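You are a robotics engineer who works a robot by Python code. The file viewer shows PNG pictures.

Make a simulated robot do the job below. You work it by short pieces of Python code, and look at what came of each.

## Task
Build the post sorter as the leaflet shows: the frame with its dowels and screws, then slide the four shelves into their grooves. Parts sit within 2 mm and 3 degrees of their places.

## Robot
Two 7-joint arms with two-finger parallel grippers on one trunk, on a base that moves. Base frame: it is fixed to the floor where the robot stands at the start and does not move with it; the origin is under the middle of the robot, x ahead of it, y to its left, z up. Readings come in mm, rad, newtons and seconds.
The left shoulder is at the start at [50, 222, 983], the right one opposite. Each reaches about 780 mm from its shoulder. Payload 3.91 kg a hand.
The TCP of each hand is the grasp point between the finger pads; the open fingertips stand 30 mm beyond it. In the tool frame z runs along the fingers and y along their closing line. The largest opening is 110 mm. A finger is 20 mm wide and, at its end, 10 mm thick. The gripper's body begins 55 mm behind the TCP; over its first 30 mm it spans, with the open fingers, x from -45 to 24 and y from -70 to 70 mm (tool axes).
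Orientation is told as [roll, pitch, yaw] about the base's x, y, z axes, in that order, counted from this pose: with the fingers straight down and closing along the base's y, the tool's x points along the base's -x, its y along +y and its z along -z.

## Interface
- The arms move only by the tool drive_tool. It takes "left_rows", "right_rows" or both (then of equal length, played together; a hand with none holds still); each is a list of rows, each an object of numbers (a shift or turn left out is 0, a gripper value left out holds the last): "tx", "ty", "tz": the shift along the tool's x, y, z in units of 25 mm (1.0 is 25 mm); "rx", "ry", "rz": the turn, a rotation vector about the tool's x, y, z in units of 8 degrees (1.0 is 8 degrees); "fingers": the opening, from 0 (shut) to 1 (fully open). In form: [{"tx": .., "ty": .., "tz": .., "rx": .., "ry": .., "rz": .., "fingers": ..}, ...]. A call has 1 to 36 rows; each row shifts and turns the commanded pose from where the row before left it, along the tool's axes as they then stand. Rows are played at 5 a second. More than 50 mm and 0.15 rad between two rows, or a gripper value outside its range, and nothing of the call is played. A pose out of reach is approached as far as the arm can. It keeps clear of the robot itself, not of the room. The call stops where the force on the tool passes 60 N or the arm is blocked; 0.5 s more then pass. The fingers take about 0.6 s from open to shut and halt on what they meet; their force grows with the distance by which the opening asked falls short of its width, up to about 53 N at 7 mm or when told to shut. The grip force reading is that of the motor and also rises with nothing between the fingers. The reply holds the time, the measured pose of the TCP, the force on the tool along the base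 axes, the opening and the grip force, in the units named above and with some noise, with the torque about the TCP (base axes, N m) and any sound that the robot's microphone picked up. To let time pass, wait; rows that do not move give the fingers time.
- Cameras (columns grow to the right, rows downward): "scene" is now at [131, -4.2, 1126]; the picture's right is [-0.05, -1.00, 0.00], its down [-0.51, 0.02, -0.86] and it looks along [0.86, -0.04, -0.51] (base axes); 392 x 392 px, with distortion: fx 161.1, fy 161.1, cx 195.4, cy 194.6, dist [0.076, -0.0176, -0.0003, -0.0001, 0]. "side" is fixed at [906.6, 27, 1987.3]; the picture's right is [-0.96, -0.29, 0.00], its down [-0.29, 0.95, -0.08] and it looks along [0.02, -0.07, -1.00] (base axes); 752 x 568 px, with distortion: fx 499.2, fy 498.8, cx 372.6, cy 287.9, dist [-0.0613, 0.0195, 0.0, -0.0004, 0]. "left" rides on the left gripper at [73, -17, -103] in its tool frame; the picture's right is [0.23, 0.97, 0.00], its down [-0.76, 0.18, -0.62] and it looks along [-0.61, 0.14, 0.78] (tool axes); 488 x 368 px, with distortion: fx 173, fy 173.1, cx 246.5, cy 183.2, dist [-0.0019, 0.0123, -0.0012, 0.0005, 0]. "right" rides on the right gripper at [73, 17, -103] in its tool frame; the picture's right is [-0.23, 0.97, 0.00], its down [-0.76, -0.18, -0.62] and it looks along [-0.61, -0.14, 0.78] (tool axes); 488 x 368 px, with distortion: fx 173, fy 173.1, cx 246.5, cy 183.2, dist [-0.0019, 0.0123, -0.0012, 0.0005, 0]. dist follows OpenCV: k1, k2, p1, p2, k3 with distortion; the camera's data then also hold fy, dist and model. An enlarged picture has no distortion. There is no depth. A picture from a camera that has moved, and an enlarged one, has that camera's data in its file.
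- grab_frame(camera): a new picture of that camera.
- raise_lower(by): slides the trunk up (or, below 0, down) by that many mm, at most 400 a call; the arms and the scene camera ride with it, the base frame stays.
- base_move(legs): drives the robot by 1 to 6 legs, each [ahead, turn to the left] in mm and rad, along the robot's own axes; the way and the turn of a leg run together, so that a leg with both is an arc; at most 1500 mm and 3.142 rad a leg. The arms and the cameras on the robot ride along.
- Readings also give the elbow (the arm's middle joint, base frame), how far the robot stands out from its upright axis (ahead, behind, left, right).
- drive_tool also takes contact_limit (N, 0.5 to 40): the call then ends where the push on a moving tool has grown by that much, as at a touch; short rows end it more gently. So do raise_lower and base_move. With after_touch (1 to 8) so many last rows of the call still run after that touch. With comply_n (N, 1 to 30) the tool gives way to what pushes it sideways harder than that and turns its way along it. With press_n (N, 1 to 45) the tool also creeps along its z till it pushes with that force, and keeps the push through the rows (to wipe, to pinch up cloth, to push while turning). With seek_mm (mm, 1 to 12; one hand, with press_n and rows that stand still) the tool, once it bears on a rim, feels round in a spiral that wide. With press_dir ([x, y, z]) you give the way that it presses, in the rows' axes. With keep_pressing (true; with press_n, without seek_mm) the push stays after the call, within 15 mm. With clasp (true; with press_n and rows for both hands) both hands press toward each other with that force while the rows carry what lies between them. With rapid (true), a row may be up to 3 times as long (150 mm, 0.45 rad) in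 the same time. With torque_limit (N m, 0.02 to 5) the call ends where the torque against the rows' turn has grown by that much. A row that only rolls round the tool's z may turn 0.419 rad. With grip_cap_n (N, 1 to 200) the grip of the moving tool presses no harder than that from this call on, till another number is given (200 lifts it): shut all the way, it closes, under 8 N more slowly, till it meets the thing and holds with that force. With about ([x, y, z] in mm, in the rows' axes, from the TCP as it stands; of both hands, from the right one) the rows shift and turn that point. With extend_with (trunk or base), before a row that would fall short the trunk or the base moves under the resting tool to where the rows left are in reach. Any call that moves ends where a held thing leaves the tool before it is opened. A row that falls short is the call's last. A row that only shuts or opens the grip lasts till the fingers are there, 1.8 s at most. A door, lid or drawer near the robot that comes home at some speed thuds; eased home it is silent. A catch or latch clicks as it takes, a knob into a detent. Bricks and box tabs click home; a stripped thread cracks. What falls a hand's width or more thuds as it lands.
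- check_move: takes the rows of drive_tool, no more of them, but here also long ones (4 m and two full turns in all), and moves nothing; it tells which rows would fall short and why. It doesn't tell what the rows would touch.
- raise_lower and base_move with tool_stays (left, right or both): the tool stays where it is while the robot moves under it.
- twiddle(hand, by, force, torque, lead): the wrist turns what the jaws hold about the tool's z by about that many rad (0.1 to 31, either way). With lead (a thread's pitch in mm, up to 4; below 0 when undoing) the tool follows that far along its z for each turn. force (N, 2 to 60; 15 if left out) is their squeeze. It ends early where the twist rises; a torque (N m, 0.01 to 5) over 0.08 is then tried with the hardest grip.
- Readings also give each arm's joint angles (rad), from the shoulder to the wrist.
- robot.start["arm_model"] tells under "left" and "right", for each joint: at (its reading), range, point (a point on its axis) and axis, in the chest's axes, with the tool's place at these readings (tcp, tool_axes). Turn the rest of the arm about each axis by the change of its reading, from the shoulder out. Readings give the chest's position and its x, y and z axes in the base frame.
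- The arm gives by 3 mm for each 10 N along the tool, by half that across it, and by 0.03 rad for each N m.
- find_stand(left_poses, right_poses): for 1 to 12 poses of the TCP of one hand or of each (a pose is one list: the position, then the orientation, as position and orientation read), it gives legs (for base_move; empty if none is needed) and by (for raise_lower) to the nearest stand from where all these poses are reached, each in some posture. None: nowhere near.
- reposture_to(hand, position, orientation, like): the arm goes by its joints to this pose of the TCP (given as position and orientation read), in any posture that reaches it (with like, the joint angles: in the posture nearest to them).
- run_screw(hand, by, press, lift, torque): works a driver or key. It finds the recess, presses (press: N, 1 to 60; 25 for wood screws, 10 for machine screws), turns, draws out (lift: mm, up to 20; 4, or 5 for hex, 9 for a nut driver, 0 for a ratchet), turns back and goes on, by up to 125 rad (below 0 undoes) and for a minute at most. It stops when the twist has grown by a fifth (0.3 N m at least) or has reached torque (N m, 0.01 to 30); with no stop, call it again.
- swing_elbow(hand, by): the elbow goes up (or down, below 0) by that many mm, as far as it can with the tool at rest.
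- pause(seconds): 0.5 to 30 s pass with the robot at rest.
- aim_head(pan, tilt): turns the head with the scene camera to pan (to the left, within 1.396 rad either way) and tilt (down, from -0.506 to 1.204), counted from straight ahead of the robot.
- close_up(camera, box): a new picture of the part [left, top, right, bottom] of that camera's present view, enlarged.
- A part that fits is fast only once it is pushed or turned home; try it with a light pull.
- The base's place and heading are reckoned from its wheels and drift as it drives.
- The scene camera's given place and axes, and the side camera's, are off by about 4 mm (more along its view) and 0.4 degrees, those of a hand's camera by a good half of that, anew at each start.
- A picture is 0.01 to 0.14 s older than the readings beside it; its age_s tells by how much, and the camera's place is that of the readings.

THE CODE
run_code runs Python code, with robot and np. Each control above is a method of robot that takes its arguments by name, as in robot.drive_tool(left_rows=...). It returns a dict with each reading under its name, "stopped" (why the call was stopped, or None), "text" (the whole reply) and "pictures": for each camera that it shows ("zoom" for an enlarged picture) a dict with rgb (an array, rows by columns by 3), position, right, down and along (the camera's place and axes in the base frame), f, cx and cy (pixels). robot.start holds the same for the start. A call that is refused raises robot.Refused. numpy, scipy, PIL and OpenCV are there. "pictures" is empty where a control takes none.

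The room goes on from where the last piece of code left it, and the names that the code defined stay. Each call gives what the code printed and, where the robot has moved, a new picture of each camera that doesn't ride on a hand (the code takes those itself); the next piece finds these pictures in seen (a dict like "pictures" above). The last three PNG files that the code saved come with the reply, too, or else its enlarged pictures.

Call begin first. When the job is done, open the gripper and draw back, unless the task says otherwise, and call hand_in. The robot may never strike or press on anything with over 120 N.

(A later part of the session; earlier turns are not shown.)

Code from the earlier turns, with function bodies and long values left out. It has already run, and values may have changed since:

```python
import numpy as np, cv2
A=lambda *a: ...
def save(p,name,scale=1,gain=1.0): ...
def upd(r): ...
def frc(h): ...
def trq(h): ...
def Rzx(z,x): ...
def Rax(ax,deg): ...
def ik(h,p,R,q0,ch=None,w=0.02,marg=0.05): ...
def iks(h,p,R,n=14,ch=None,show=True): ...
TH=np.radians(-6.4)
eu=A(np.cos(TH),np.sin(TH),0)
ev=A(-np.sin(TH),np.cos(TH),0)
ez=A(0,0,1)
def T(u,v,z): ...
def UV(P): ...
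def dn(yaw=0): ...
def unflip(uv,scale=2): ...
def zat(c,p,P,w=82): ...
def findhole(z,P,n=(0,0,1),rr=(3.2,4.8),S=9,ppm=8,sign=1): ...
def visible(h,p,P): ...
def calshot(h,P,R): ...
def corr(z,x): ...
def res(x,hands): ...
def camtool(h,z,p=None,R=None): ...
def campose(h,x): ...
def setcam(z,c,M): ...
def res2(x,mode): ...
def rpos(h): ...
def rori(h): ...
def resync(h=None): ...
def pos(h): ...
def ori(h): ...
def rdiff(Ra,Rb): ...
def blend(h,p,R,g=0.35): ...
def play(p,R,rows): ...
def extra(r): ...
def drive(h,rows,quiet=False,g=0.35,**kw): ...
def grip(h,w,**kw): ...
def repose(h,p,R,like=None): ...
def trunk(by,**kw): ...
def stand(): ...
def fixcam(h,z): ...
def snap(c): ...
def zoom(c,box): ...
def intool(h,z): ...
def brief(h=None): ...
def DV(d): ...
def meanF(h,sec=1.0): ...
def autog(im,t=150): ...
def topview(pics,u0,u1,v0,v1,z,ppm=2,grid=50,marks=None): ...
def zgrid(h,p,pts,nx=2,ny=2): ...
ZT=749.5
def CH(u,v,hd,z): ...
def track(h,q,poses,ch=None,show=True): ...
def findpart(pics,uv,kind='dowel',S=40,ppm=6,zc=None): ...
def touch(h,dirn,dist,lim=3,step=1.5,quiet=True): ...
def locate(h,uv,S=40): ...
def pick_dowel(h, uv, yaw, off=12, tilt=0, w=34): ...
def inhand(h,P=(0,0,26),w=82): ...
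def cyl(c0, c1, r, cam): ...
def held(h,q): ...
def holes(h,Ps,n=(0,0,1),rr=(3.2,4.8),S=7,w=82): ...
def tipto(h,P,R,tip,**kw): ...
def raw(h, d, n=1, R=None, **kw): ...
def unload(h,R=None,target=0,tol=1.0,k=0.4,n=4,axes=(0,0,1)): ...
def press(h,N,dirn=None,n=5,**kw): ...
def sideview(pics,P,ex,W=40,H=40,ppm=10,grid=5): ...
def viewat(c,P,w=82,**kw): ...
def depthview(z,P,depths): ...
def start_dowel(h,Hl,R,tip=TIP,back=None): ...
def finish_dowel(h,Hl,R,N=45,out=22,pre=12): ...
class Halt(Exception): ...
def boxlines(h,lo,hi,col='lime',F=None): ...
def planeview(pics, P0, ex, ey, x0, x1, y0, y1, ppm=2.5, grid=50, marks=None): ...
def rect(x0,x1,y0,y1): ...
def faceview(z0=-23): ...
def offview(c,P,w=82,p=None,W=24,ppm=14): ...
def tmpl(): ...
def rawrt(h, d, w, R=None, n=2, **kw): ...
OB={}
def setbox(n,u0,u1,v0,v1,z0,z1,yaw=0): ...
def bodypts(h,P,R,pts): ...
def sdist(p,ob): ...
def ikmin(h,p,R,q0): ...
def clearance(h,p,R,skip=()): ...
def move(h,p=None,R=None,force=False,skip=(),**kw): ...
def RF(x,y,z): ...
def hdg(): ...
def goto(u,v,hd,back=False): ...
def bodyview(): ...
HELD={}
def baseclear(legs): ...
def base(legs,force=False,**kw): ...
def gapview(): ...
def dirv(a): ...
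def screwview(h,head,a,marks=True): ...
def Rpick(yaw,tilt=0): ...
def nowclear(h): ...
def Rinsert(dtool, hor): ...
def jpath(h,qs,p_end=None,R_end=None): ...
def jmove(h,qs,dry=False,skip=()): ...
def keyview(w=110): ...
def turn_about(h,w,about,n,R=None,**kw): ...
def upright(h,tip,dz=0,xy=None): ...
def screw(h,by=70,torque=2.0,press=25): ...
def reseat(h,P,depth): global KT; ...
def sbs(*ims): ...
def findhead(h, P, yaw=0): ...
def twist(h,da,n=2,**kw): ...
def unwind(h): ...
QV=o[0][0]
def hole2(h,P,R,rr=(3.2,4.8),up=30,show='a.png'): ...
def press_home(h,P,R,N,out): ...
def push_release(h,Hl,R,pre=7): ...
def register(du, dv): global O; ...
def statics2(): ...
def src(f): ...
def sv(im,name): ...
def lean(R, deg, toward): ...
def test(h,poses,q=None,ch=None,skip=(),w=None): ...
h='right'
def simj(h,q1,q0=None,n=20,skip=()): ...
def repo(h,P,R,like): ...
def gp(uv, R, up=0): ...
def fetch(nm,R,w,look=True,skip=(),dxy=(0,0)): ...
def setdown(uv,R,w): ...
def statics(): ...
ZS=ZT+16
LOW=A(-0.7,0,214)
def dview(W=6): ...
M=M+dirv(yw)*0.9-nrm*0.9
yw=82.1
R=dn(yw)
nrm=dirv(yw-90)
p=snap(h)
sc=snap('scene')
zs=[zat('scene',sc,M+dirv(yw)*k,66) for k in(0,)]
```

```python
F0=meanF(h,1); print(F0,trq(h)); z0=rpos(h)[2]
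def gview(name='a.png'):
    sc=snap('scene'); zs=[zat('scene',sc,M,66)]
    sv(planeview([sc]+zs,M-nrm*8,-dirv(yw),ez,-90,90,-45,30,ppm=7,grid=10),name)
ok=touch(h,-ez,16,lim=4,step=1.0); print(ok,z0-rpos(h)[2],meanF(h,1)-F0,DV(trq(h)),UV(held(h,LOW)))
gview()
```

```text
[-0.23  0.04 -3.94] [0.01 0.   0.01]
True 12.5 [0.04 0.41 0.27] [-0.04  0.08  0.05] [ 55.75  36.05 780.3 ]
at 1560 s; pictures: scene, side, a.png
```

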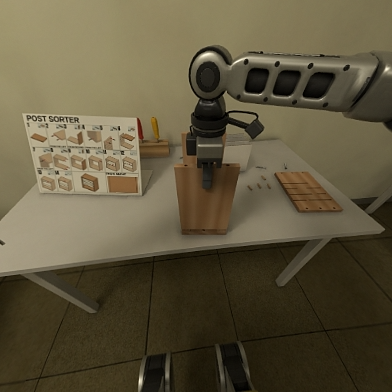

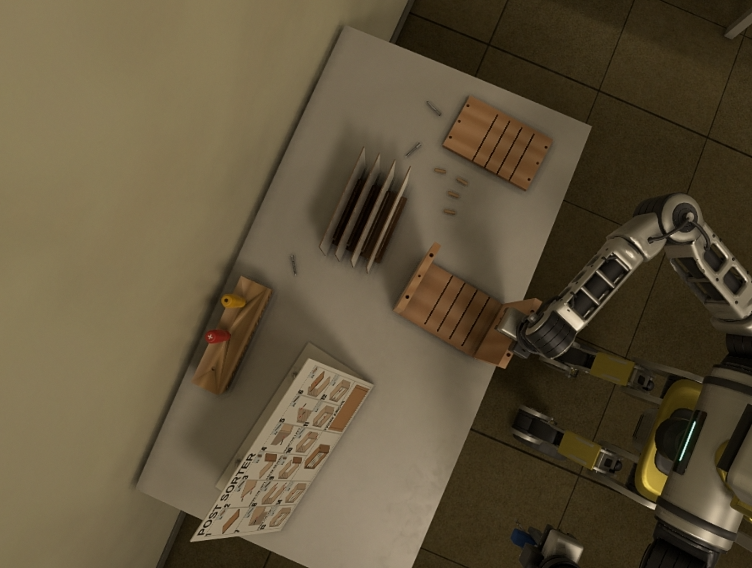

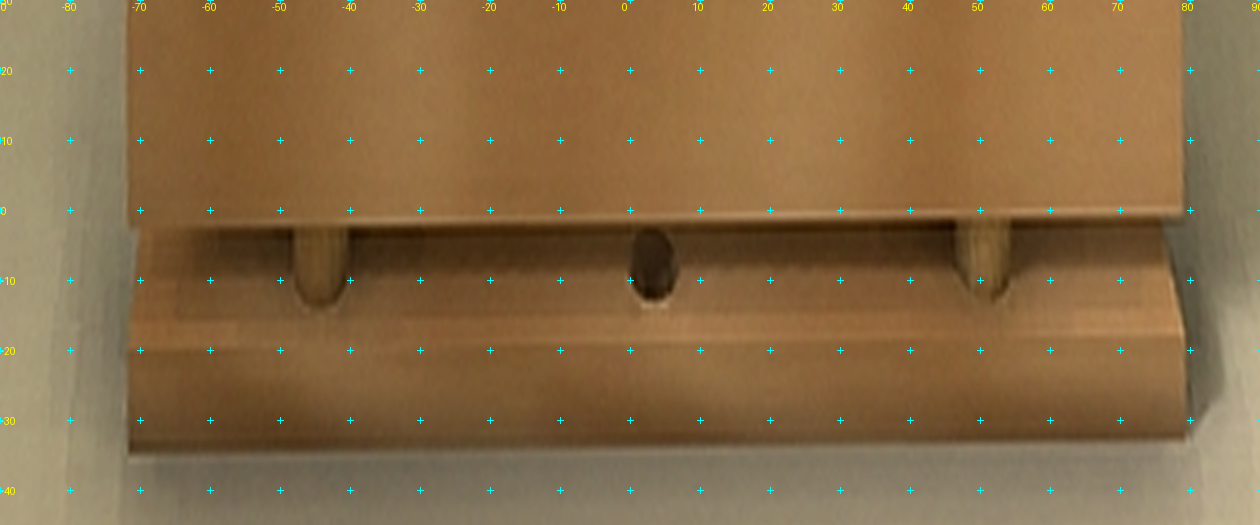

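```python
press(h,25,n=12); print(DV(trq(h)),UV(held(h,LOW)))
press(h,45,n=15); print(DV(trq(h)),UV(held(h,LOW))); brief(h)
gview(); save(snap(h),'b.png',2)
```

```text
press [ 54.9  33.9 991.1] F [-0.8 -1.4 16.8] None []
[-0.28  0.3   0.06] [ 55.27  33.7  777.1 ]
press [ 55.   34.7 981.7] F [-0.7 -3.  36.9] None []
[0.02 0.52 0.02] [ 56.74  38.   767.73]
right uvz [ 55.   34.7 981.7] z-> [0.008, 0.012, -1.0] F [-0.  -3.2 37.9] T [0.02 0.52 0.02] w 14.7 g 47.5 q [ 1.75  0.43 -1.59  1.65  1.74 -1.6  -0.24]
at 1566 s; pictures: scene, side, a.png, b.png
```

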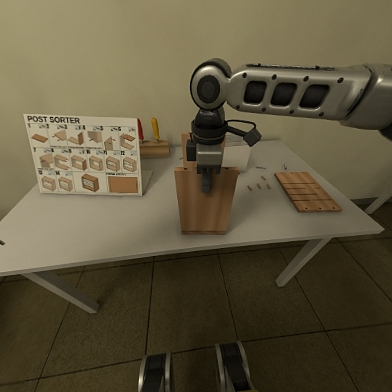

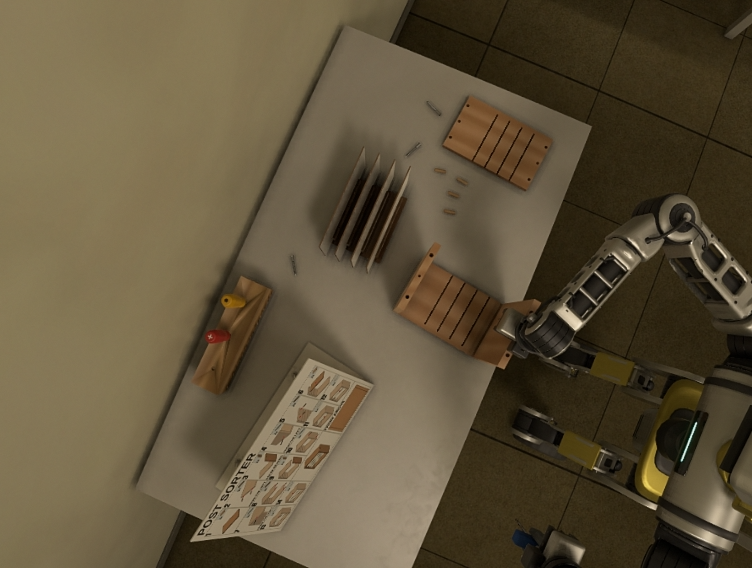

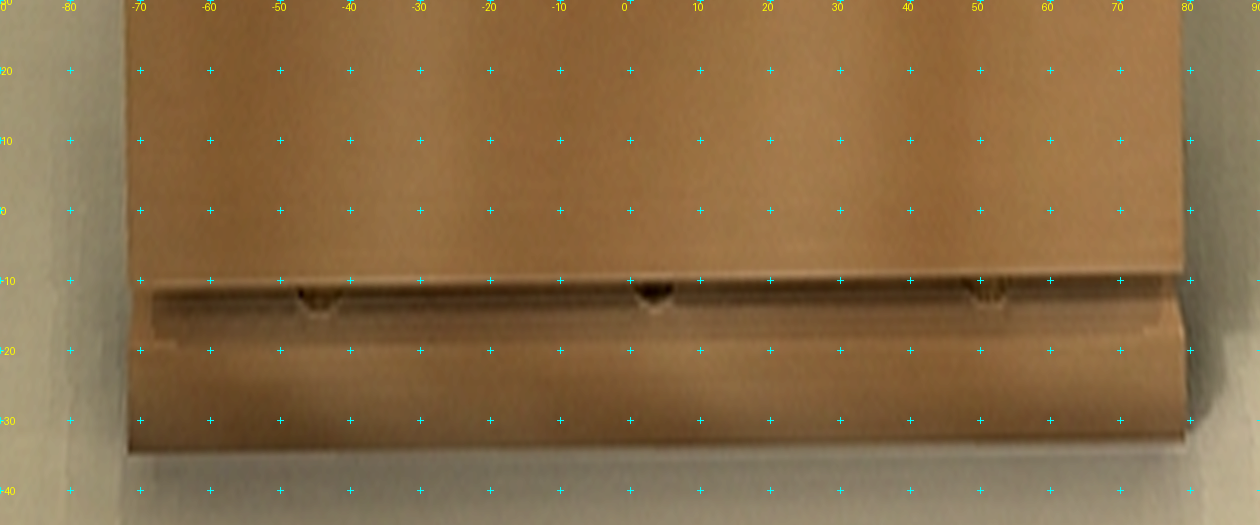

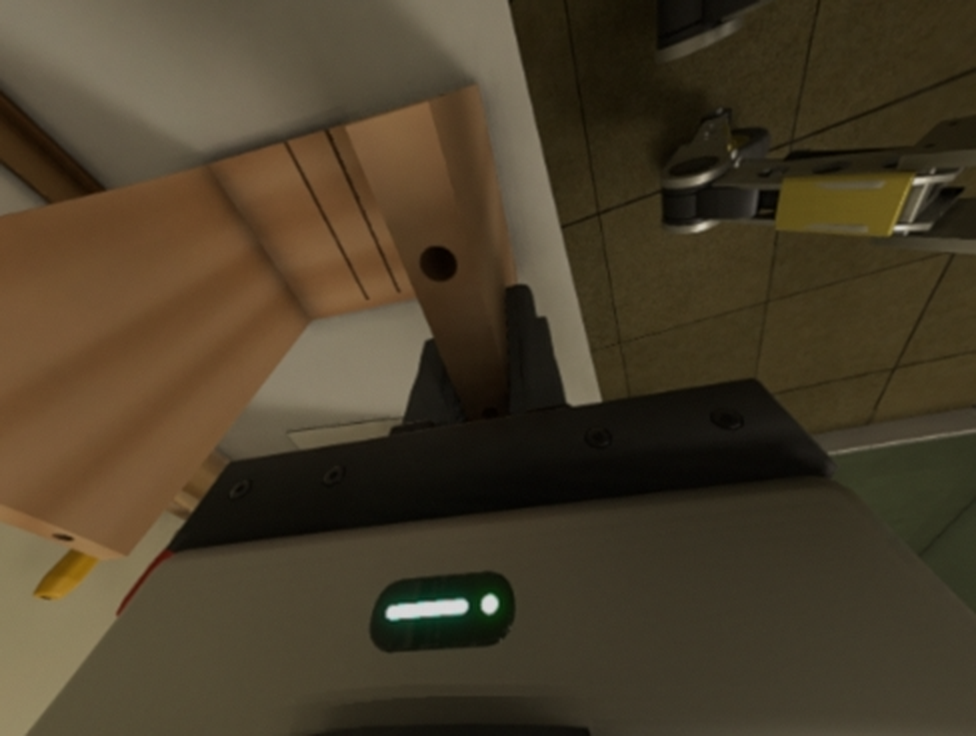

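```python
print(unload(h,R,k=0.3,tol=2,n=5)); print(DV(trq(h)))
grip(h,30); HELD[h]=[]; upd(robot.pause(seconds=0.5)); resync(h); brief(h)
move(h,T(*UV(M)[:2],1065),R,step=20); upd(robot.pause(seconds=0.5))
ZTOP=ZS+240+8.7
Y,im,ob=holes(h,[A(*M[:2],ZTOP)+dirv(yw)*k for k in(-48,)],S=8); sv(im,'b.png'); save(snap(h),'c.png',2); gview()
```

```text
[0.   0.   1.86]
[0.31 0.12 0.02]
right uvz [ 54.6  34.8 981. ] z-> [0.002, 0.003, -1.0] F [-0.2 -1.1 -0.3] T [-0.03 -0.01  0.03] w 29.8 g 0.1 q [ 1.75  0.43 -1.58  1.65  1.74 -1.61 -0.24]
  !err right [-0.05 -0.31 -4.  ] 0.004
  hole [  48.55  -12.29 1014.2 ] r 3.96 sc 1.00
at 1575 s; pictures: scene, side, b.png, c.png, a.png
```

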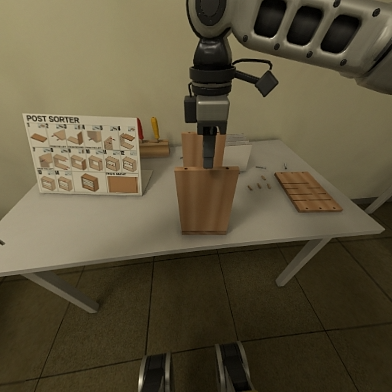

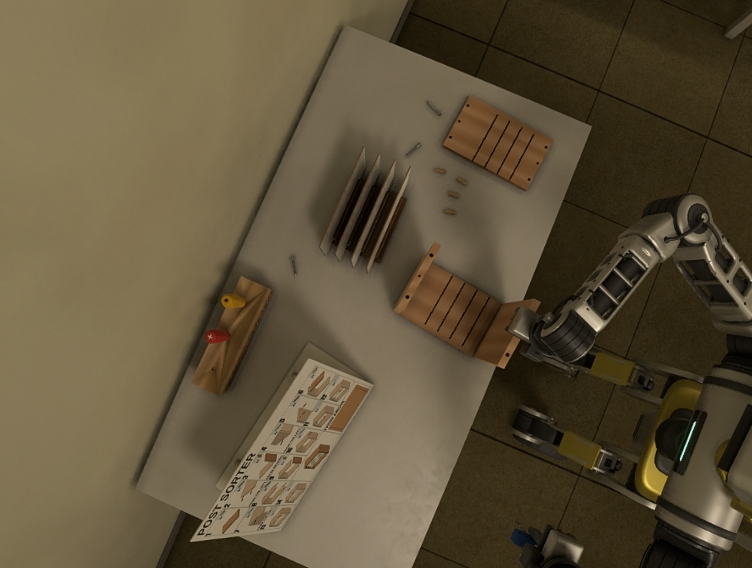

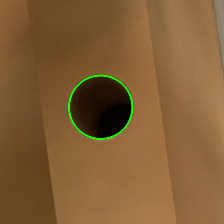

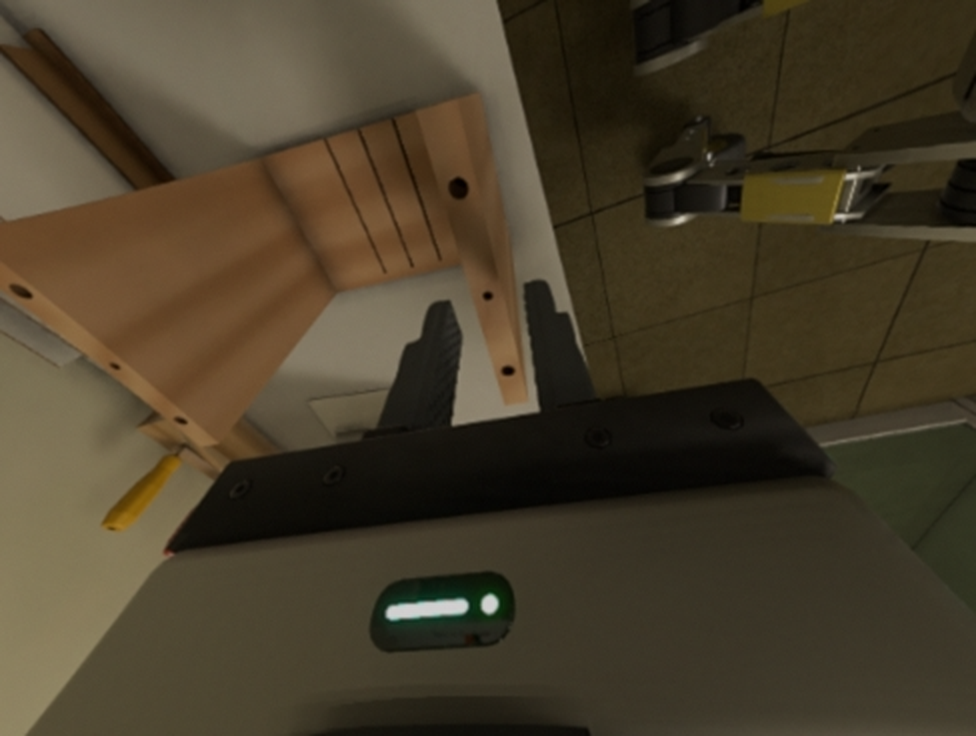

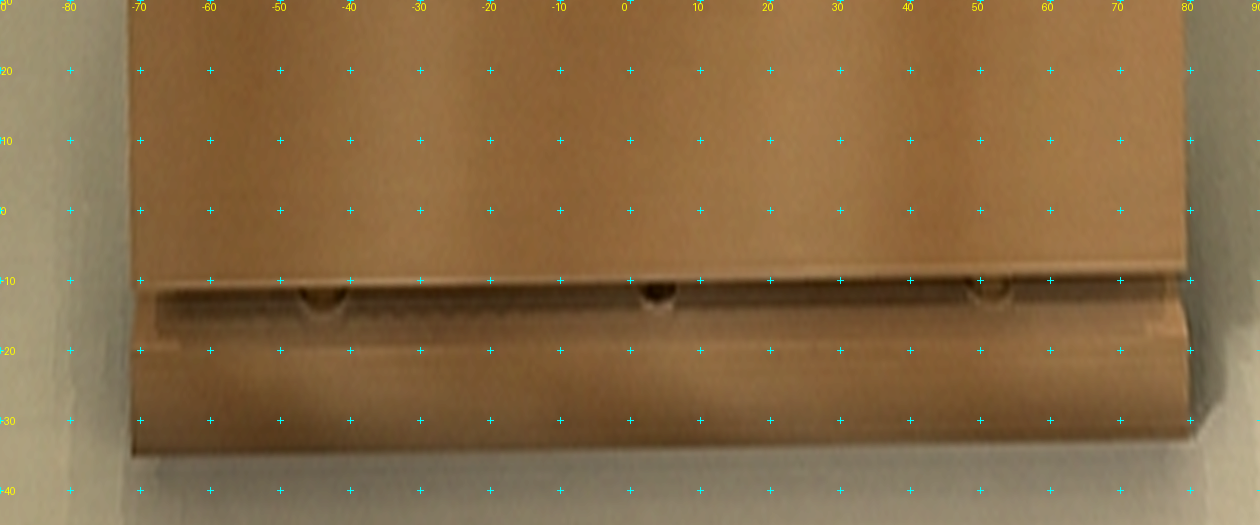

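```python
grip(h,0); resync(h)
FT=A(0,0,30); Mt=A(*(Y[0]+dirv(yw)*48)[:2],0)
def pressedge(k,N,zt,n=20):
    P=Mt+dirv(yw)*k
    tipto(h,P+ez*(zt+7),R,FT,step=20); ok=touch(h,-ez,14,lim=3); t0=rpos(h)[2]-30
    if not ok: raise Halt('no touch')
    press(h,N,n=n); t1=rpos(h)[2]-30; print('k',k,'top',round(t0,1),'->',round(t1,1),'T',DV(trq(h)))
    raw(h,ez*(8+N*0.4),4,R); return t1
zt=pressedge(-30,45,ZTOP); zt=pressedge(30,45,ZTOP); gview()
```

```text
press [  50.6    6.8 1042.4] F [-0.4 -5.3 40.1] None []
k -30 top 1013.0 -> 1012.4 T [-0.23  0.27  0.02]
press [  58.3   65.7 1040.9] F [ 1.1 -1.  40.5] None []
k 30 top 1012.7 -> 1010.9 T [-0.36  0.14  0.04]
at 1594 s; pictures: scene, side, a.png
```

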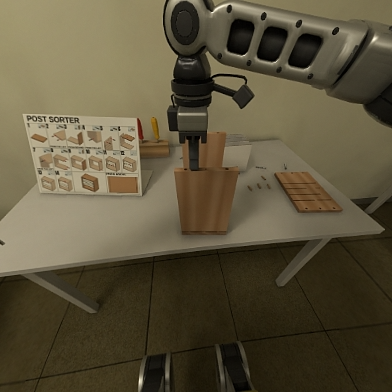

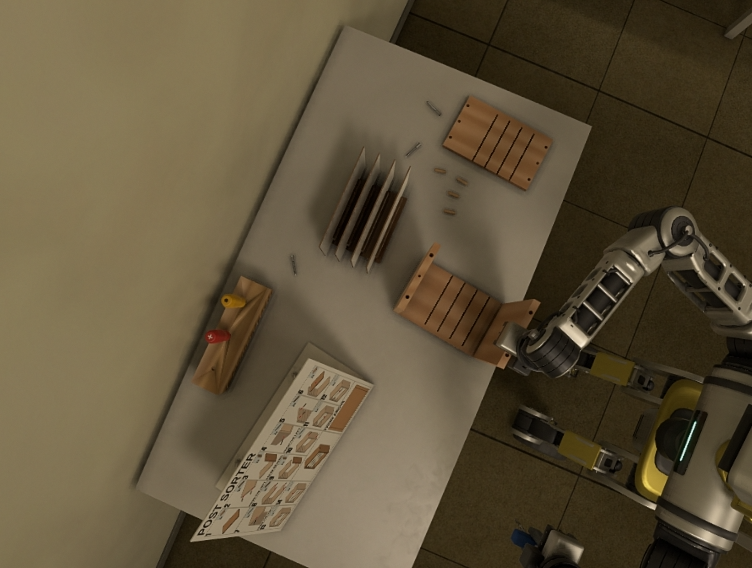

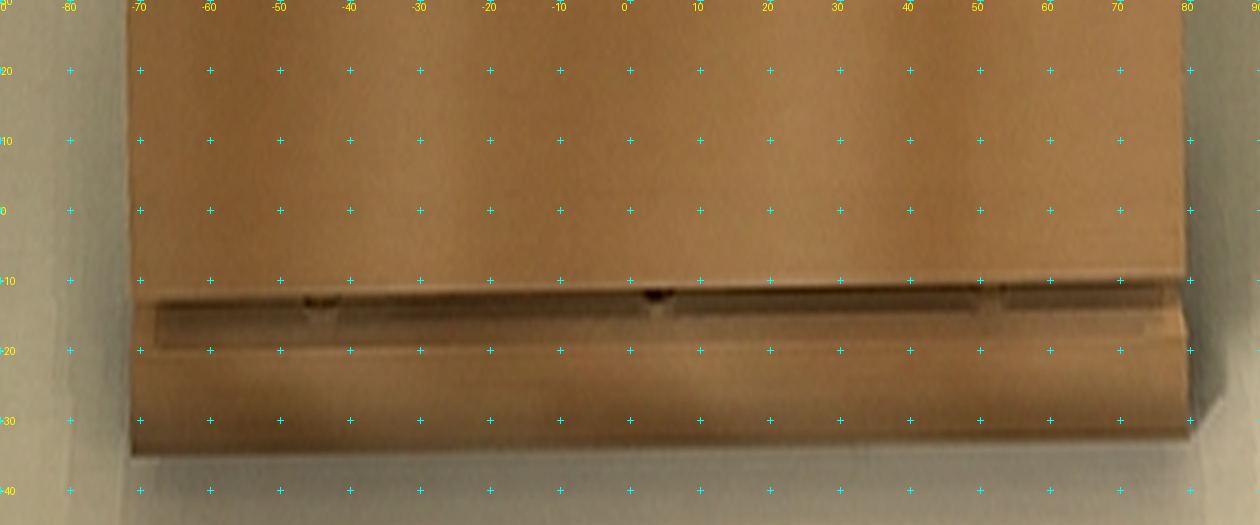

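```python
def rock(h,N,amp,cyc,axis='tx',hold=2):
    a=amp/25; rows=[{axis:a}]+[{}]*hold
    for i in range(cyc): rows+=[{axis:-a},{axis:-a}]+[{}]*hold+[{axis:a},{axis:a}]+[{}]*hold
    rows+=[{axis:-a}]+[{}]*2
    r=upd(robot.drive_tool(**{h+'_rows':rows[:36]},press_n=N)); resync(h)
    print('rock',UV(rpos(h)).round(1),'F',DV(frc(h)).round(1),'T',DV(trq(h)).round(2),r['stopped'],extra(r)); return r
tipto(h,Mt+ez*(1012+7),R,FT,step=20); print(touch(h,-ez,14,lim=3),rpos(h)[2]-30)
press(h,45,n=12); rock(h,45,1.5,3); gview()
```

```text
True 1010.8
press [  54.3   34.5 1042.3] F [ 0.6 -3.1 36.8] None []
rock [  54.7   34.8 1040.7] F [ 1.4 -2.6 46.1] T [-0.3   0.17  0.03] None []
at 1605 s; pictures: scene, side, a.png
```

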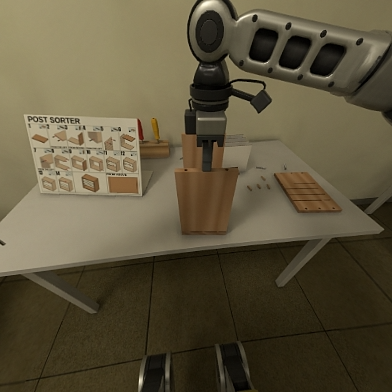

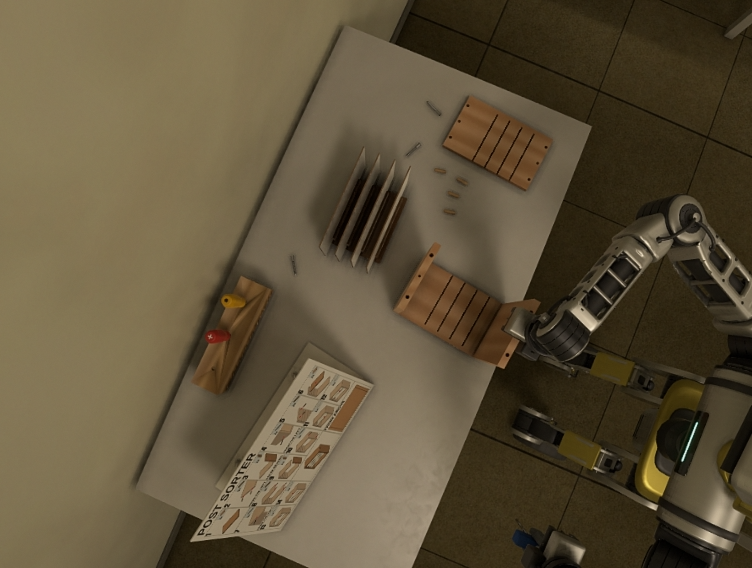

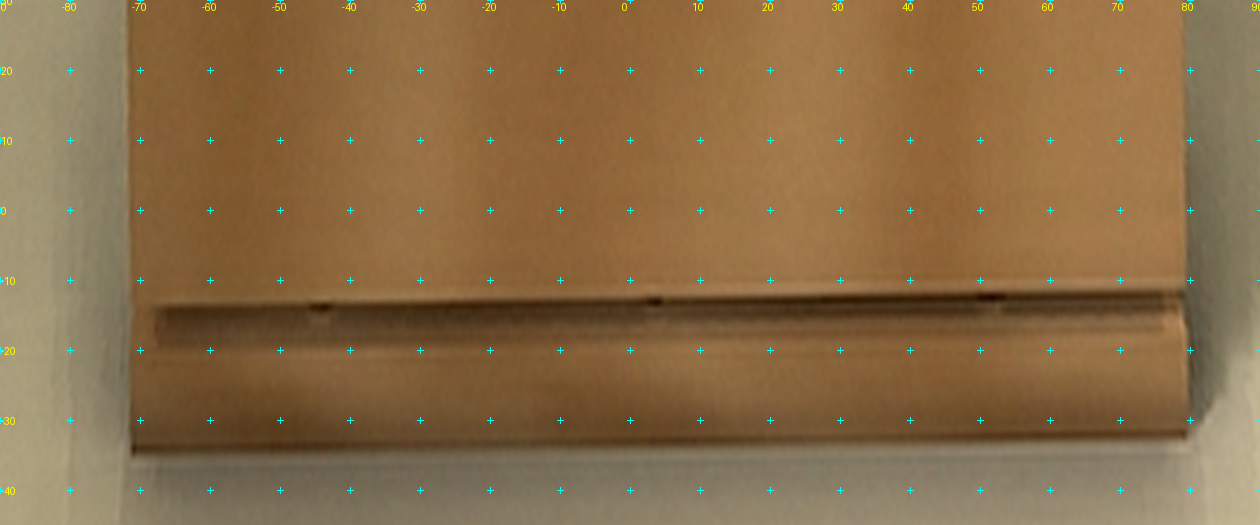

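```python
def holdF(h,N,R,n=4):
    for i in range(n):
        F=meanF(h,0.5)
        if F[2]>N-1.5: break
        r=raw(h,-ez*min(3,(N-F[2])*0.3),2,R)
        if r['stopped']: break
    F=meanF(h,0.5); print('F',F.round(1),'z',round(rpos(h)[2]-30,1)); return F
holdF(h,55,R)
for i in range(2):
    raw(h,-dirv(yw)*2.0,2,R); print(meanF(h,0.5).round(1),UV(rpos(h)).round(1)); 
    raw(h,dirv(yw)*4.0,3,R); print(meanF(h,0.5).round(1),UV(rpos(h)).round(1)); 
    raw(h,-dirv(yw)*2.0,2,R); holdF(h,55,R)
gview()
```

```text
F [ 1.1 -4.1 52.6] z 1010.6
[ 1.7 -2.  53.8] [  54.2   34.2 1040.3]
[-0.6 -6.7 52.2] [  55.4   34.9 1040.2]
F [ 0.3 -3.7 54.8] z 1010.2
[ 1.9 -1.  51.8] [  54.7   34.7 1039.1]
[ 1.  -5.1 52.5] [  54.7   35.8 1039.7]
F [ 0.3 -4.1 55.4] z 1009.6
at 1620 s; pictures: scene, side, a.png
```

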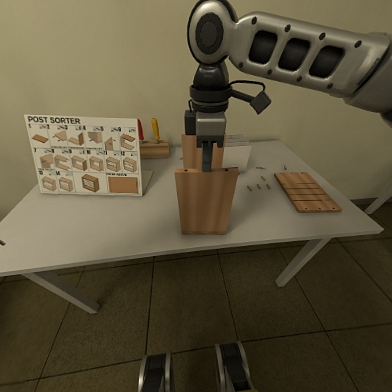

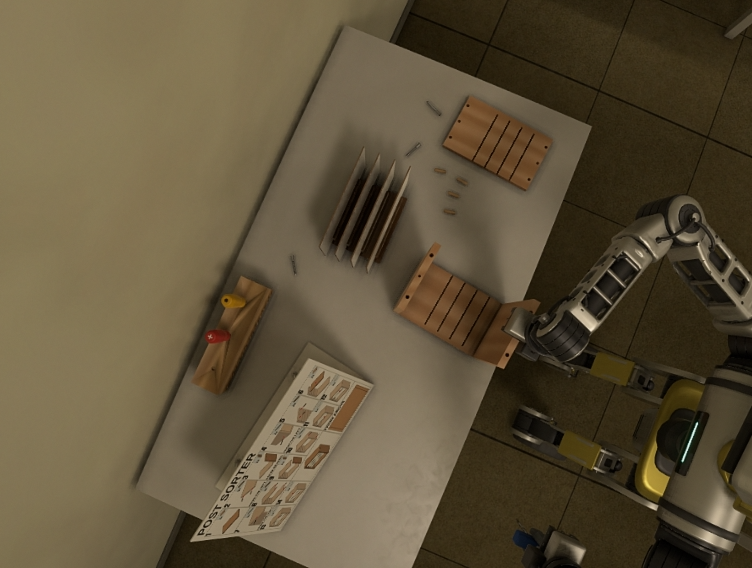

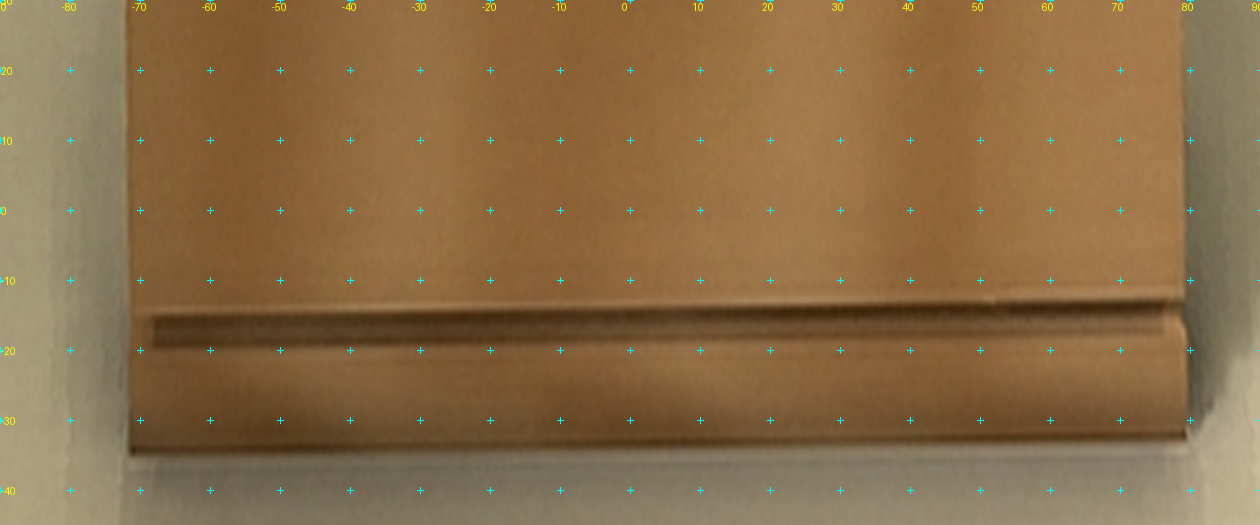

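```python
holdF(h,52,R); raw(h,-dirv(yw)*3,2,R)
for i in range(3):
    raw(h,-dirv(yw)*7.0,3,R); print(meanF(h,0.5).round(1),UV(rpos(h)).round(1)); 
    raw(h,dirv(yw)*14.0,5,R); print(meanF(h,0.5).round(1),UV(rpos(h)).round(1)); 
    raw(h,-dirv(yw)*7.0,3,R); holdF(h,53,R)
gview()
```

```text
F [ 0.3 -4.3 54.6] z 1009.6
[ 2.5  7.7 53. ] [  53.3   32.1 1038.7]
[ 0.6 -8.2 53.2] [  54.5   37.  1038.2]
F [ 1.4  1.2 52.5] z 1008.4
[ 2.5 10.2 50.7] [  54.7   30.8 1036.6]
[-0.4 -9.5 51. ] [  54.9   36.1 1036.4]
F [ 0.6  1.4 52.1] z 1006.9
[ 2.3  9.4 50.8] [  54.    33.  1035.1]
[ -1.8 -10.6  51.4] [  55.7   35.9 1033.7]
F [ 1.8  1.4 52.1] z 1005.9
at 1640 s; pictures: scene, side, a.png
```

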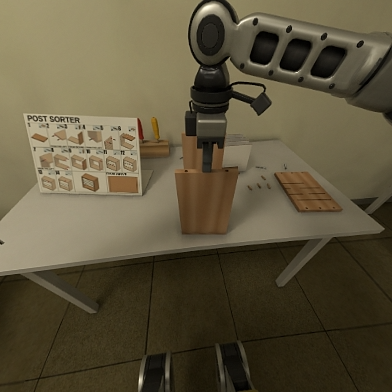

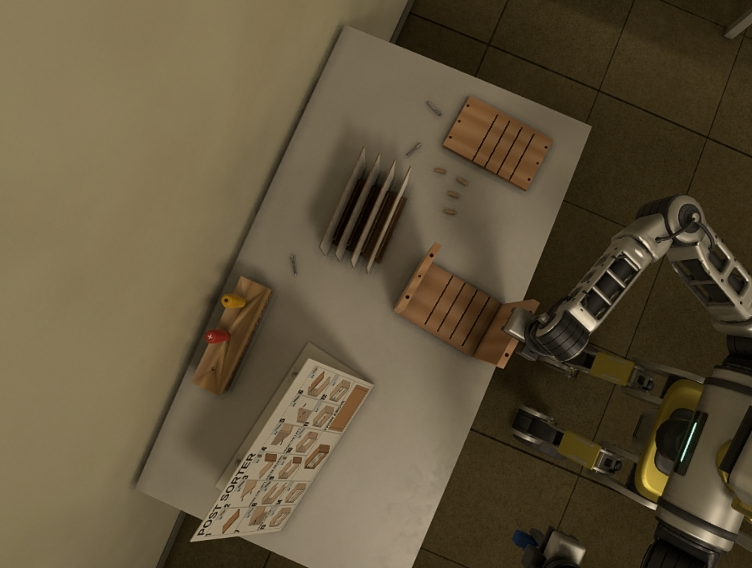

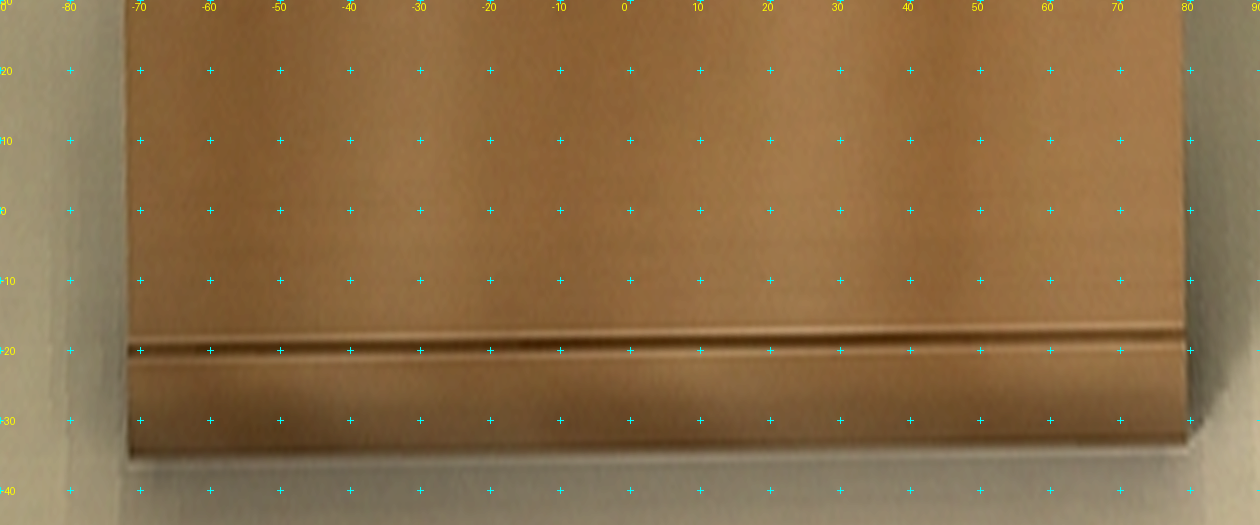

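```python
for i in range(3):
    raw(h,-dirv(yw)*7.5,3,R); print(meanF(h,0.5).round(1),UV(rpos(h)).round(1)); 
    raw(h,dirv(yw)*15.0,5,R); print(meanF(h,0.5).round(1),UV(rpos(h)).round(1)); 
    raw(h,-dirv(yw)*7.5,3,R); holdF(h,53,R)
gview()
```

```text
[ 4.3 11.1 49.5] [  53.7   32.8 1035.4]
[ -1.6 -15.4  50.2] [  54.5   35.2 1035. ]
F [ 2.  -0.4 52.8] z 1003.8
[ 3.7 13.7 51.2] [  54.6   32.5 1033.5]
[ -1.1 -14.9  54.3] [  54.    34.7 1033.9]
F [-0.2 -0.3 52.6] z 1003.9
[ 3.1 13.9 50.8] [  53.4   33.  1035.5]
[ -2.6 -14.9  56.1] [  54.6   35.6 1034.5]
F [-0.6 -2.  52.5] z 1004.5
at 1656 s; pictures: scene, side, a.png
```

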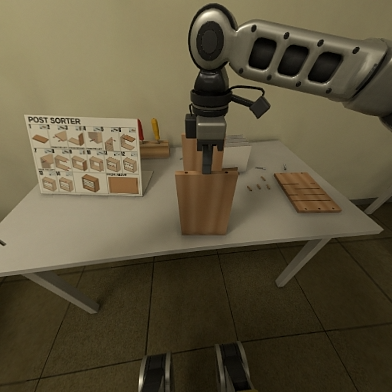

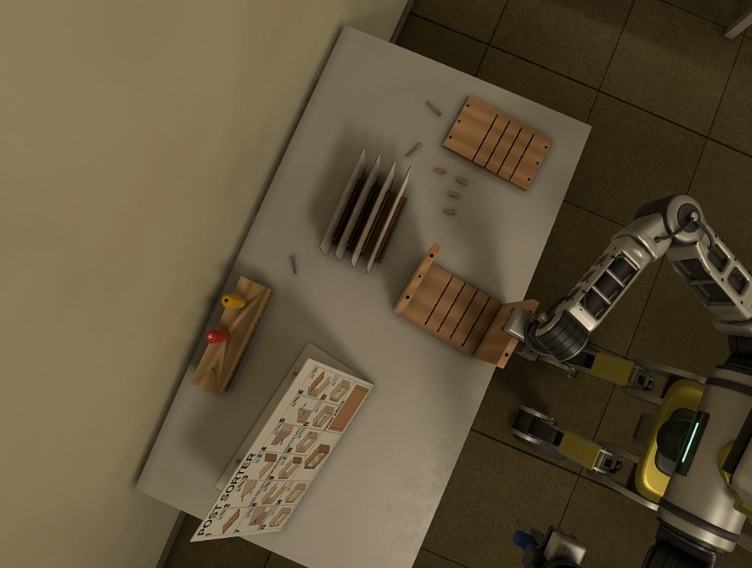

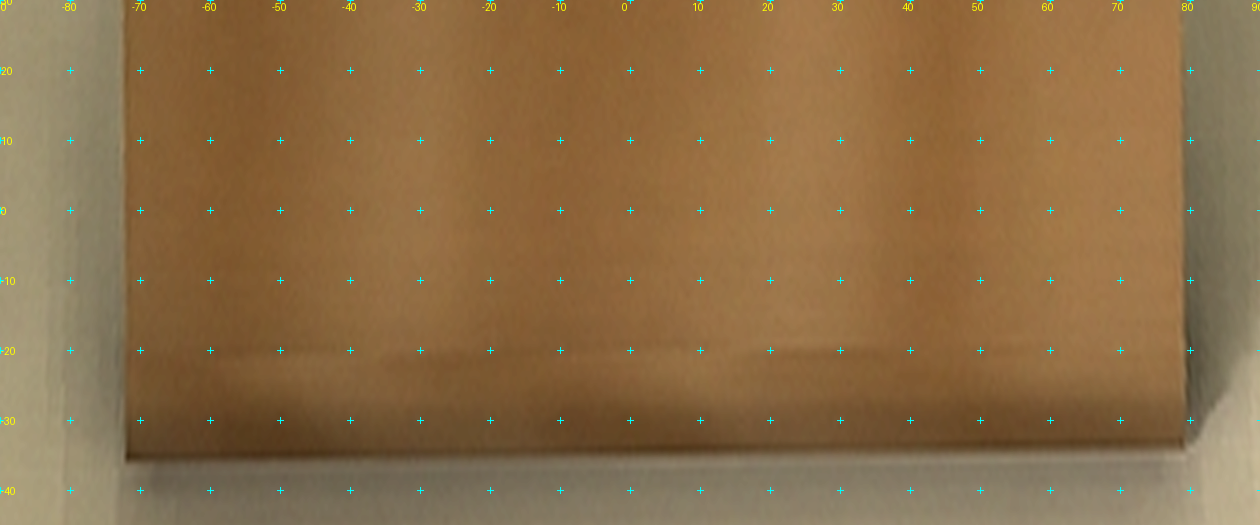

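```python
raw(h,ez*35,7,R); move(h,T(20,-40,1090),dn(60),step=25); brief(h)
def setU(c,yaw,z1=1006):
    # U or frame standing on a side: c centre, yaw of the long axis (top -> bottom)
    global UC,UY
    UC,UY=A(*c),yaw
    for nm,k in(('w_top',-112),('w_bot',112)):
        OB[nm]=(T(*c,(750+z1)/2)+dirv(yaw)*k,Rax(ez,np.degrees(TH)+yaw),A(8,75,(z1-750)/2))
    OB['w_side']=(T(*c,758),Rax(ez,np.degrees(TH)+yaw),A(120,75,8))
setU(UV(M+nrm*112)[:2],yw-90); print(UC,UY)
S2=(561,61); Rs2=Rpick(-55,12)
for u,v,hd,z in [(-180,300,39,1107),(-180,330,39,1107),(-190,330,39,1060)]:
    ch=CH(u,v,hd,z); print(u,v,hd,z)
    q,e,ea,pts=ik(h,T(500,100,960),Rpick(-40,20),A(1.5,0.8,-1.5,0.9,1.4,-1.4,0.8),ch)
    test(h,[(T(520,90,940),Rs2),(gp(S2,Rs2,40),Rs2),(gp(S2,Rs2,0),Rs2)],q=q,ch=ch)
```

```text
right uvz [  21.1  -40.8 1089. ] z-> [-0.0, 0.004, -1.0] F [ 1.2 -0.1  0.7] T [-0.02  0.02  0.  ] w 0.3 g 40.5 q [ 1.95  0.65 -1.48  1.75  1.94 -1.82  0.07]
[164.61  19.2 ] -7.900000000000006
-180 300 39 1107
[520.  90. 940.] q [ 1.55  1.36 -1.47  1.24  1.33 -1.63  1.5 ] err 0.0 marg 0.38 sw 500 elb [ 243.  -13. 1107.] {}
[558.  65. 821.] q [ 1.16  1.19 -1.3   0.86  1.33 -1.33  1.33] err 0.0 marg 0.54 sw 549 elb [ 261.   25. 1060.] {('upper', 'w_bot'): 0, ('fore', 'w_bot'): 3, ('body', 'rack'): 12}
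[558.  65. 781.] q [ 1.04  1.13 -1.21  0.77  1.3  -1.26  1.31] err 0.0 marg 0.73 sw 558 elb [ 262.   37. 1039.] {('upper', 'w_bot'): -20, ('upper', 'w_top'): 27, ('fore', 'w_bot'): -15, ('body', 'rack'): 12, ('body', 'block'): 26}
-180 330 39 1107
[520.  90. 940.] q [ 1.48  1.41 -1.4   1.22  1.32 -1.62  1.43] err 0.0 marg 0.39 sw 503 elb [ 234.    6. 1105.] {}
[558.  65. 821.] q [ 1.12  1.22 -1.26  0.82  1.34 -1.32  1.26] err 0.0 marg 0.55 sw 553 elb [ 256.   46. 1061.] {('upper', 'w_bot'): 2, ('fore', 'w_bot'): 0, ('body', 'rack'): 12}
[558.  65. 781.] q [ 1.    1.15 -1.17  0.72  1.31 -1.24  1.23] err 0.0 marg 0.69 sw 562 elb [ 258.   59. 1039.] {('upper', 'w_bot'): -17, ('fore', 'w_bot'): -19, ('body', 'rack'): 12, ('body', 'block'): 26}
-190 330 39 1060
[520.  90. 940.] q [ 1.73  1.35 -1.53  1.12  1.31 -1.72  1.37] err 0.0 marg 0.29 sw 517 elb [ 233.   18. 1074.] {('upper', 'w_bot'): 21, ('upper', 'w_top'): 9}
[558.  65. 821.] q [ 1.3   1.22 -1.35  0.78  1.33 -1.41  1.22] err 0.0 marg 0.45 sw 557 elb [ 252.   51. 1033.] {('upper', 'w_bot'): -20, ('upper', 'w_top'): 4, ('fore', 'w_bot'): -20, ('body', 'rack'): 12}
[558.  65. 781.] q [ 1.16  1.18 -1.26  0.72  1.32 -1.33  1.21] err 0.0 marg 0.67 sw 562 elb [ 253.   59. 1013.] {('upper', 'w_bot'): -31, ('upper', 'w_top'): 1, ('fore', 'w_bot'): -30, ('body', 'rack'): 12, ('body', 'block'): 26}
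at 1659 s; pictures: scene, side
```

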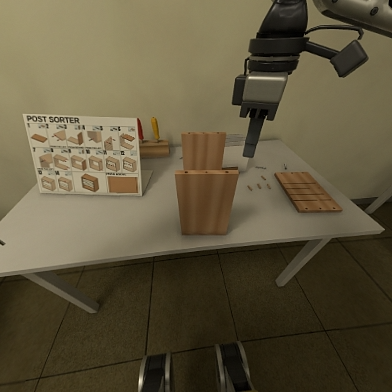

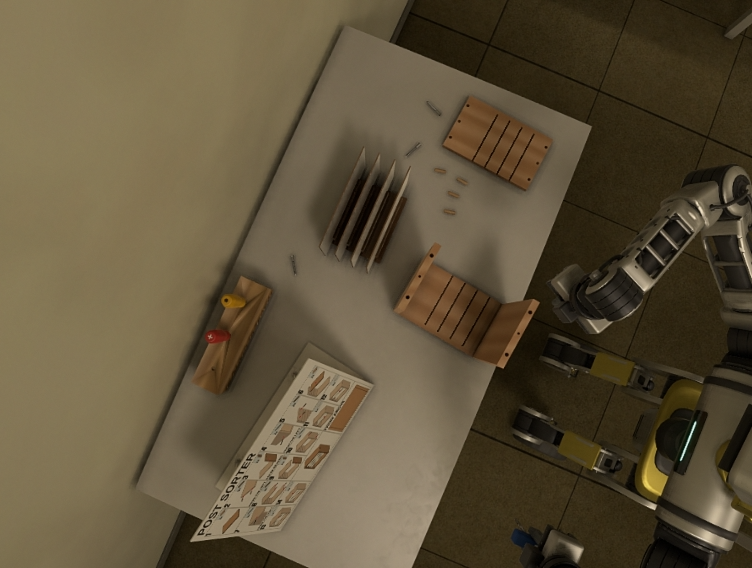

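```python
print(QV)
def Rlev(hd,pitch,up=1):
    z=dirv(hd)*np.cos(np.radians(pitch))-ez*np.sin(np.radians(pitch)); return Rzx(z,ez*up)
def Upose(c,yaw,ins=12,z=55): return T(*c,ZT+z)-dirv(yaw)*112-dirv(yaw+90)*(75-ins)
ch=CH(-475,111,-1.5,1060)
for up in(1,-1):
    P0=Upose(UC,UY); R0=Rlev(UY+90,30,up)
    print('up',up); S=iks(h,P0,R0,ch=ch,n=16)
```

```text
[ 1.    0.46 -1.56  2.18  0.18 -1.39 -1.84]
up 1
q [ 0.9   0.71 -1.    1.32 -1.08  1.05 -1.29] margin 0.96 elbow [ 268. -351.  921.]
q [ 0.8   0.66 -0.82  1.32  1.92 -1.14  1.89] margin 0.87 elbow [ 264. -339.  900.]
q [ 0.63  0.44 -0.38  1.32  1.56 -1.4   1.94] margin 0.61 elbow [ 261. -288.  851.]
q [ 1.74 -0.27  2.49  1.32 -1.31 -1.6   0.61] margin 0.07 elbow [ 399. -117. 1093.]
q [ 1.74 -0.26  2.51  1.32  1.82  1.59 -2.53] margin 0.06 elbow [ 399. -119. 1094.]
up -1
q [ 1.13  0.78 -1.4   1.32 -0.77  0.9   1.71] margin 1.11 elbow [ 280. -366.  967.]
q [ 0.81  0.66 -0.83  1.32  1.93 -1.13 -1.25] margin 0.88 elbow [ 264. -340.  901.]
q [ 0.6   0.35 -0.24  1.32  1.43 -1.5  -1.21] margin 0.50 elbow [ 263. -264.  838.]
q [ 1.73  0.6  -2.47  1.32 -2.79 -0.79 -2.1 ] margin 0.07 elbow [ 332. -335. 1084.]
q [ 1.75 -0.26  2.52  1.32  1.81  1.59  0.61] margin 0.05 elbow [ 399. -120. 1095.]
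at 1659 s; pictures: none, as the robot has not moved
```

```python
WP=[(A(165,19),-7.9),(A(150,10),-28),(A(130,-5),-50),(A(110,-25),-72),(A(85,-70),-90),(A(27,-130),-90)]
sk=('w_top','w_side','w_bot')
for up,ql in((1,A(0.8,0.66,-0.82,1.32,1.92,-1.14,1.89)),(-1,A(0.81,0.66,-0.83,1.32,1.93,-1.13,-1.25))):
    print('up',up)
    q=test(h,[(Upose(c,y,z=62),Rlev(y+90,30,up)) for c,y in WP],q=ql,ch=ch,skip=sk)
    for sx in(1,-1):
        print(' camera side',sx); Ri=Rzx(eu,ev*sx)
        test(h,[(T(-110,-60,820),Rlev(0,15,up)),(T(-110,-130,757.5),Ri),(T(-33,-130,757.5),Ri)],q=q,ch=ch,skip=sk)
```

```text
up 1
[ 45. -28. 812.] q [ 0.77  0.62 -0.72  1.33  1.85 -1.19  1.93] err 0.0 marg 0.82 sw 485 elb [-251. -280.  891.] {}
[ 22.   7. 812.] q [ 0.49  0.6  -0.56  1.75  1.34 -0.94  2.5 ] err 0.0 marg 0.51 sw 406 elb [-302. -275.  846.] {}
[ 10.  40. 812.] q [ 0.15  0.   -0.19  1.99  0.51 -1.19  2.68] err 0.0 marg 0.32 sw 353 elb [-366. -112.  769.] {}
[ 15.  62. 812.] q [ 0.05 -0.28 -0.28  2.   -0.11 -1.07  2.95] err 0.0 marg 0.05 sw 350 elb [-396.  -26.  777.] {}
[ 22.  42. 812.] q [-0.   -0.35 -0.17  2.02 -0.23 -0.99  2.95] err 28.5 marg 0.05 sw 345 elb [-409.   -7.  782.] {}
[-36. -18. 812.] q [-0.19 -0.35 -0.17  2.25 -0.25 -1.03  2.95] err 8.9 marg 0.05 sw 288 elb [-463.   -6.  783.] {}
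 camera side 1
[-110.  -60.  820.] q [-0.61 -0.28 -0.14  2.43 -0.03 -0.54  2.85] err 0.0 marg 0.08 sw 241 elb [-575.  -23.  814.] {}
[-110. -130.  758.] q [-0.61  0.17 -0.06  2.08  0.9   0.15  0.78] err 0.0 marg 0.13 sw 330 elb [-583. -158.  807.] {}
[ -33. -130.  758.] q [-0.34  0.05  0.    1.93  0.74 -0.02  0.88] err 0.0 marg 0.45 sw 367 elb [-511. -125.  773.] {}
 camera side -1
[-110.  -60.  820.] q [-0.61 -0.28 -0.14  2.43 -0.03 -0.54  2.85] err 0.0 marg 0.08 sw 241 elb [-575.  -23.  814.] {}
[-110. -130.  758.] q [-0.61 -0.03  0.07  2.08  2.33 -0.14  2.39] err 0.0 marg 0.08 sw 330 elb [-584. -101.  804.] {}
[ -33. -130.  758.] q [-0.34  0.08 -0.02  1.93  2.32  0.02  2.46] err 0.0 marg 0.48 sw 367 elb [-511. -133.  774.] {}
up -1
[ 45. -28. 812.] q [ 0.75  0.61 -0.69  1.33  1.82 -1.21 -1.21] err 0.0 marg 0.79 sw 485 elb [-252. -277.  887.] {('cam', 'table'): 21}
[ 22.   7. 812.] q [ 0.55  0.67 -0.67  1.75  1.4  -0.85 -0.62] err 0.0 marg 0.76 sw 406 elb [-297. -291.  862.] {}
[ 10.  40. 812.] q [ 0.4   0.53 -0.67  1.99  0.58 -0.87  0.13] err 0.0 marg 0.53 sw 353 elb [-317. -256.  824.] {}
[ 15.  62. 812.] q [ 0.42  0.35 -0.81  2.   -0.03 -1.13  0.65] err 0.0 marg 0.51 sw 350 elb [-305. -203.  805.] {}
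[ 22.  42. 812.] q [ 0.44  0.26 -0.86  1.95 -0.29 -1.35  0.89] err 0.0 marg 0.56 sw 361 elb [-298. -177.  801.] {}
[-36. -18. 812.] q [ 0.15  0.38 -0.68  2.24 -0.31 -1.32  0.77] err 0.0 marg 0.28 sw 292 elb [-375. -213.  785.] {}
 camera side 1
[-110.  -60.  820.] q [-0.19  0.67 -0.7   2.43 -0.76 -1.06  1.13] err 0.0 marg 0.08 sw 241 elb [-467. -286.  820.] {}
[-110. -130.  758.] q [-0.61  0.12 -0.02  2.08  0.59  0.11  1.07] err 0.0 marg 0.12 sw 330 elb [-584. -144.  806.] {}
[ -33. -130.  758.] q [-0.34  0.05  0.    1.93  0.55 -0.02  1.07] err 0.0 marg 0.46 sw 367 elb [-511. -127.  773.] {}
 camera side -1
[-110.  -60.  820.] q [-0.19  0.67 -0.7   2.43 -0.76 -1.06  1.13] err 0.0 marg 0.08 sw 241 elb [-467. -286.  820.] {}
[-110. -130.  758.] q [-0.12  0.97 -0.94  2.08 -1.36 -1.05  0.42] err 0.0 marg 0.13 sw 330 elb [-447. -348.  877.] {}
[ -33. -130.  758.] q [ 0.05  0.85 -0.87  1.93 -1.23 -0.88  0.37] err 0.0 marg 0.59 sw 367 elb [-412. -326.  853.] {}
at 1659 s; pictures: none, as the robot has not moved
```

```python
WP=[(A(*UC),UY),(A(150,-10),-28),(A(130,-45),-50),(A(110,-80),-72),(A(90,-120),-90)]
base([[-90,0]]); trunk(-40); stand()
move(h,T(-20,-170,1020),dn(80),fingers=44/110)
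R0=Rlev(UY+90,30,-1); P0=Upose(UC,UY,z=64)
move(h,T(30,-130,900),Rlev(UY+90,55,-1)); move(h,P0-R0[:,2]*70,R0); upd(robot.pause(seconds=0.5)); brief(h)
p=snap(h); save(p,'a.png',2)
Pe=T(*UC,ZT+64)-dirv(UY)*112-dirv(UY+90)*75
sv(planeview([p,zat(h,p,Pe-ez*25,150)],Pe,dirv(UY),ez,-40,40,-70,30,ppm=6,grid=10),'b.png')
```

```text
stand uv [-474.  114. 1070.] heading -1.3
  !err right [-146.11   82.83  124.3 ] 0.343
right uvz [-166.1  -87.2 1144.3] z-> [-0.818, 0.529, -0.227] F [-0.1 -0.2 -0.4] T [ 0.01  0.01 -0.04] w 43.7 g 0.1 q [ 2.21  0.83 -1.51  1.74  2.45 -2.02 -0.07]
Traceback (most recent call last):
  File "code182", line 3, in <module>
    move(h,T(-20,-170,1020),dn(80),fingers=44/110)
    ~~~~^^^^^^^^^^^^^^^^^^^^^^^^^^^^^^^^^^^^^^^^^^
  File "code64", line 50, in move
    return _move(h,p,R,**kw)
  File "code47", line 17, in move
    if np.linalg.norm(e)>9 or ea>0.06: brief(h); raise Halt('off target')
                                                 ^^^^^^^^^^^^^^^^^^^^^^^^
Halt: off target
at 1664 s; pictures: scene, side
```

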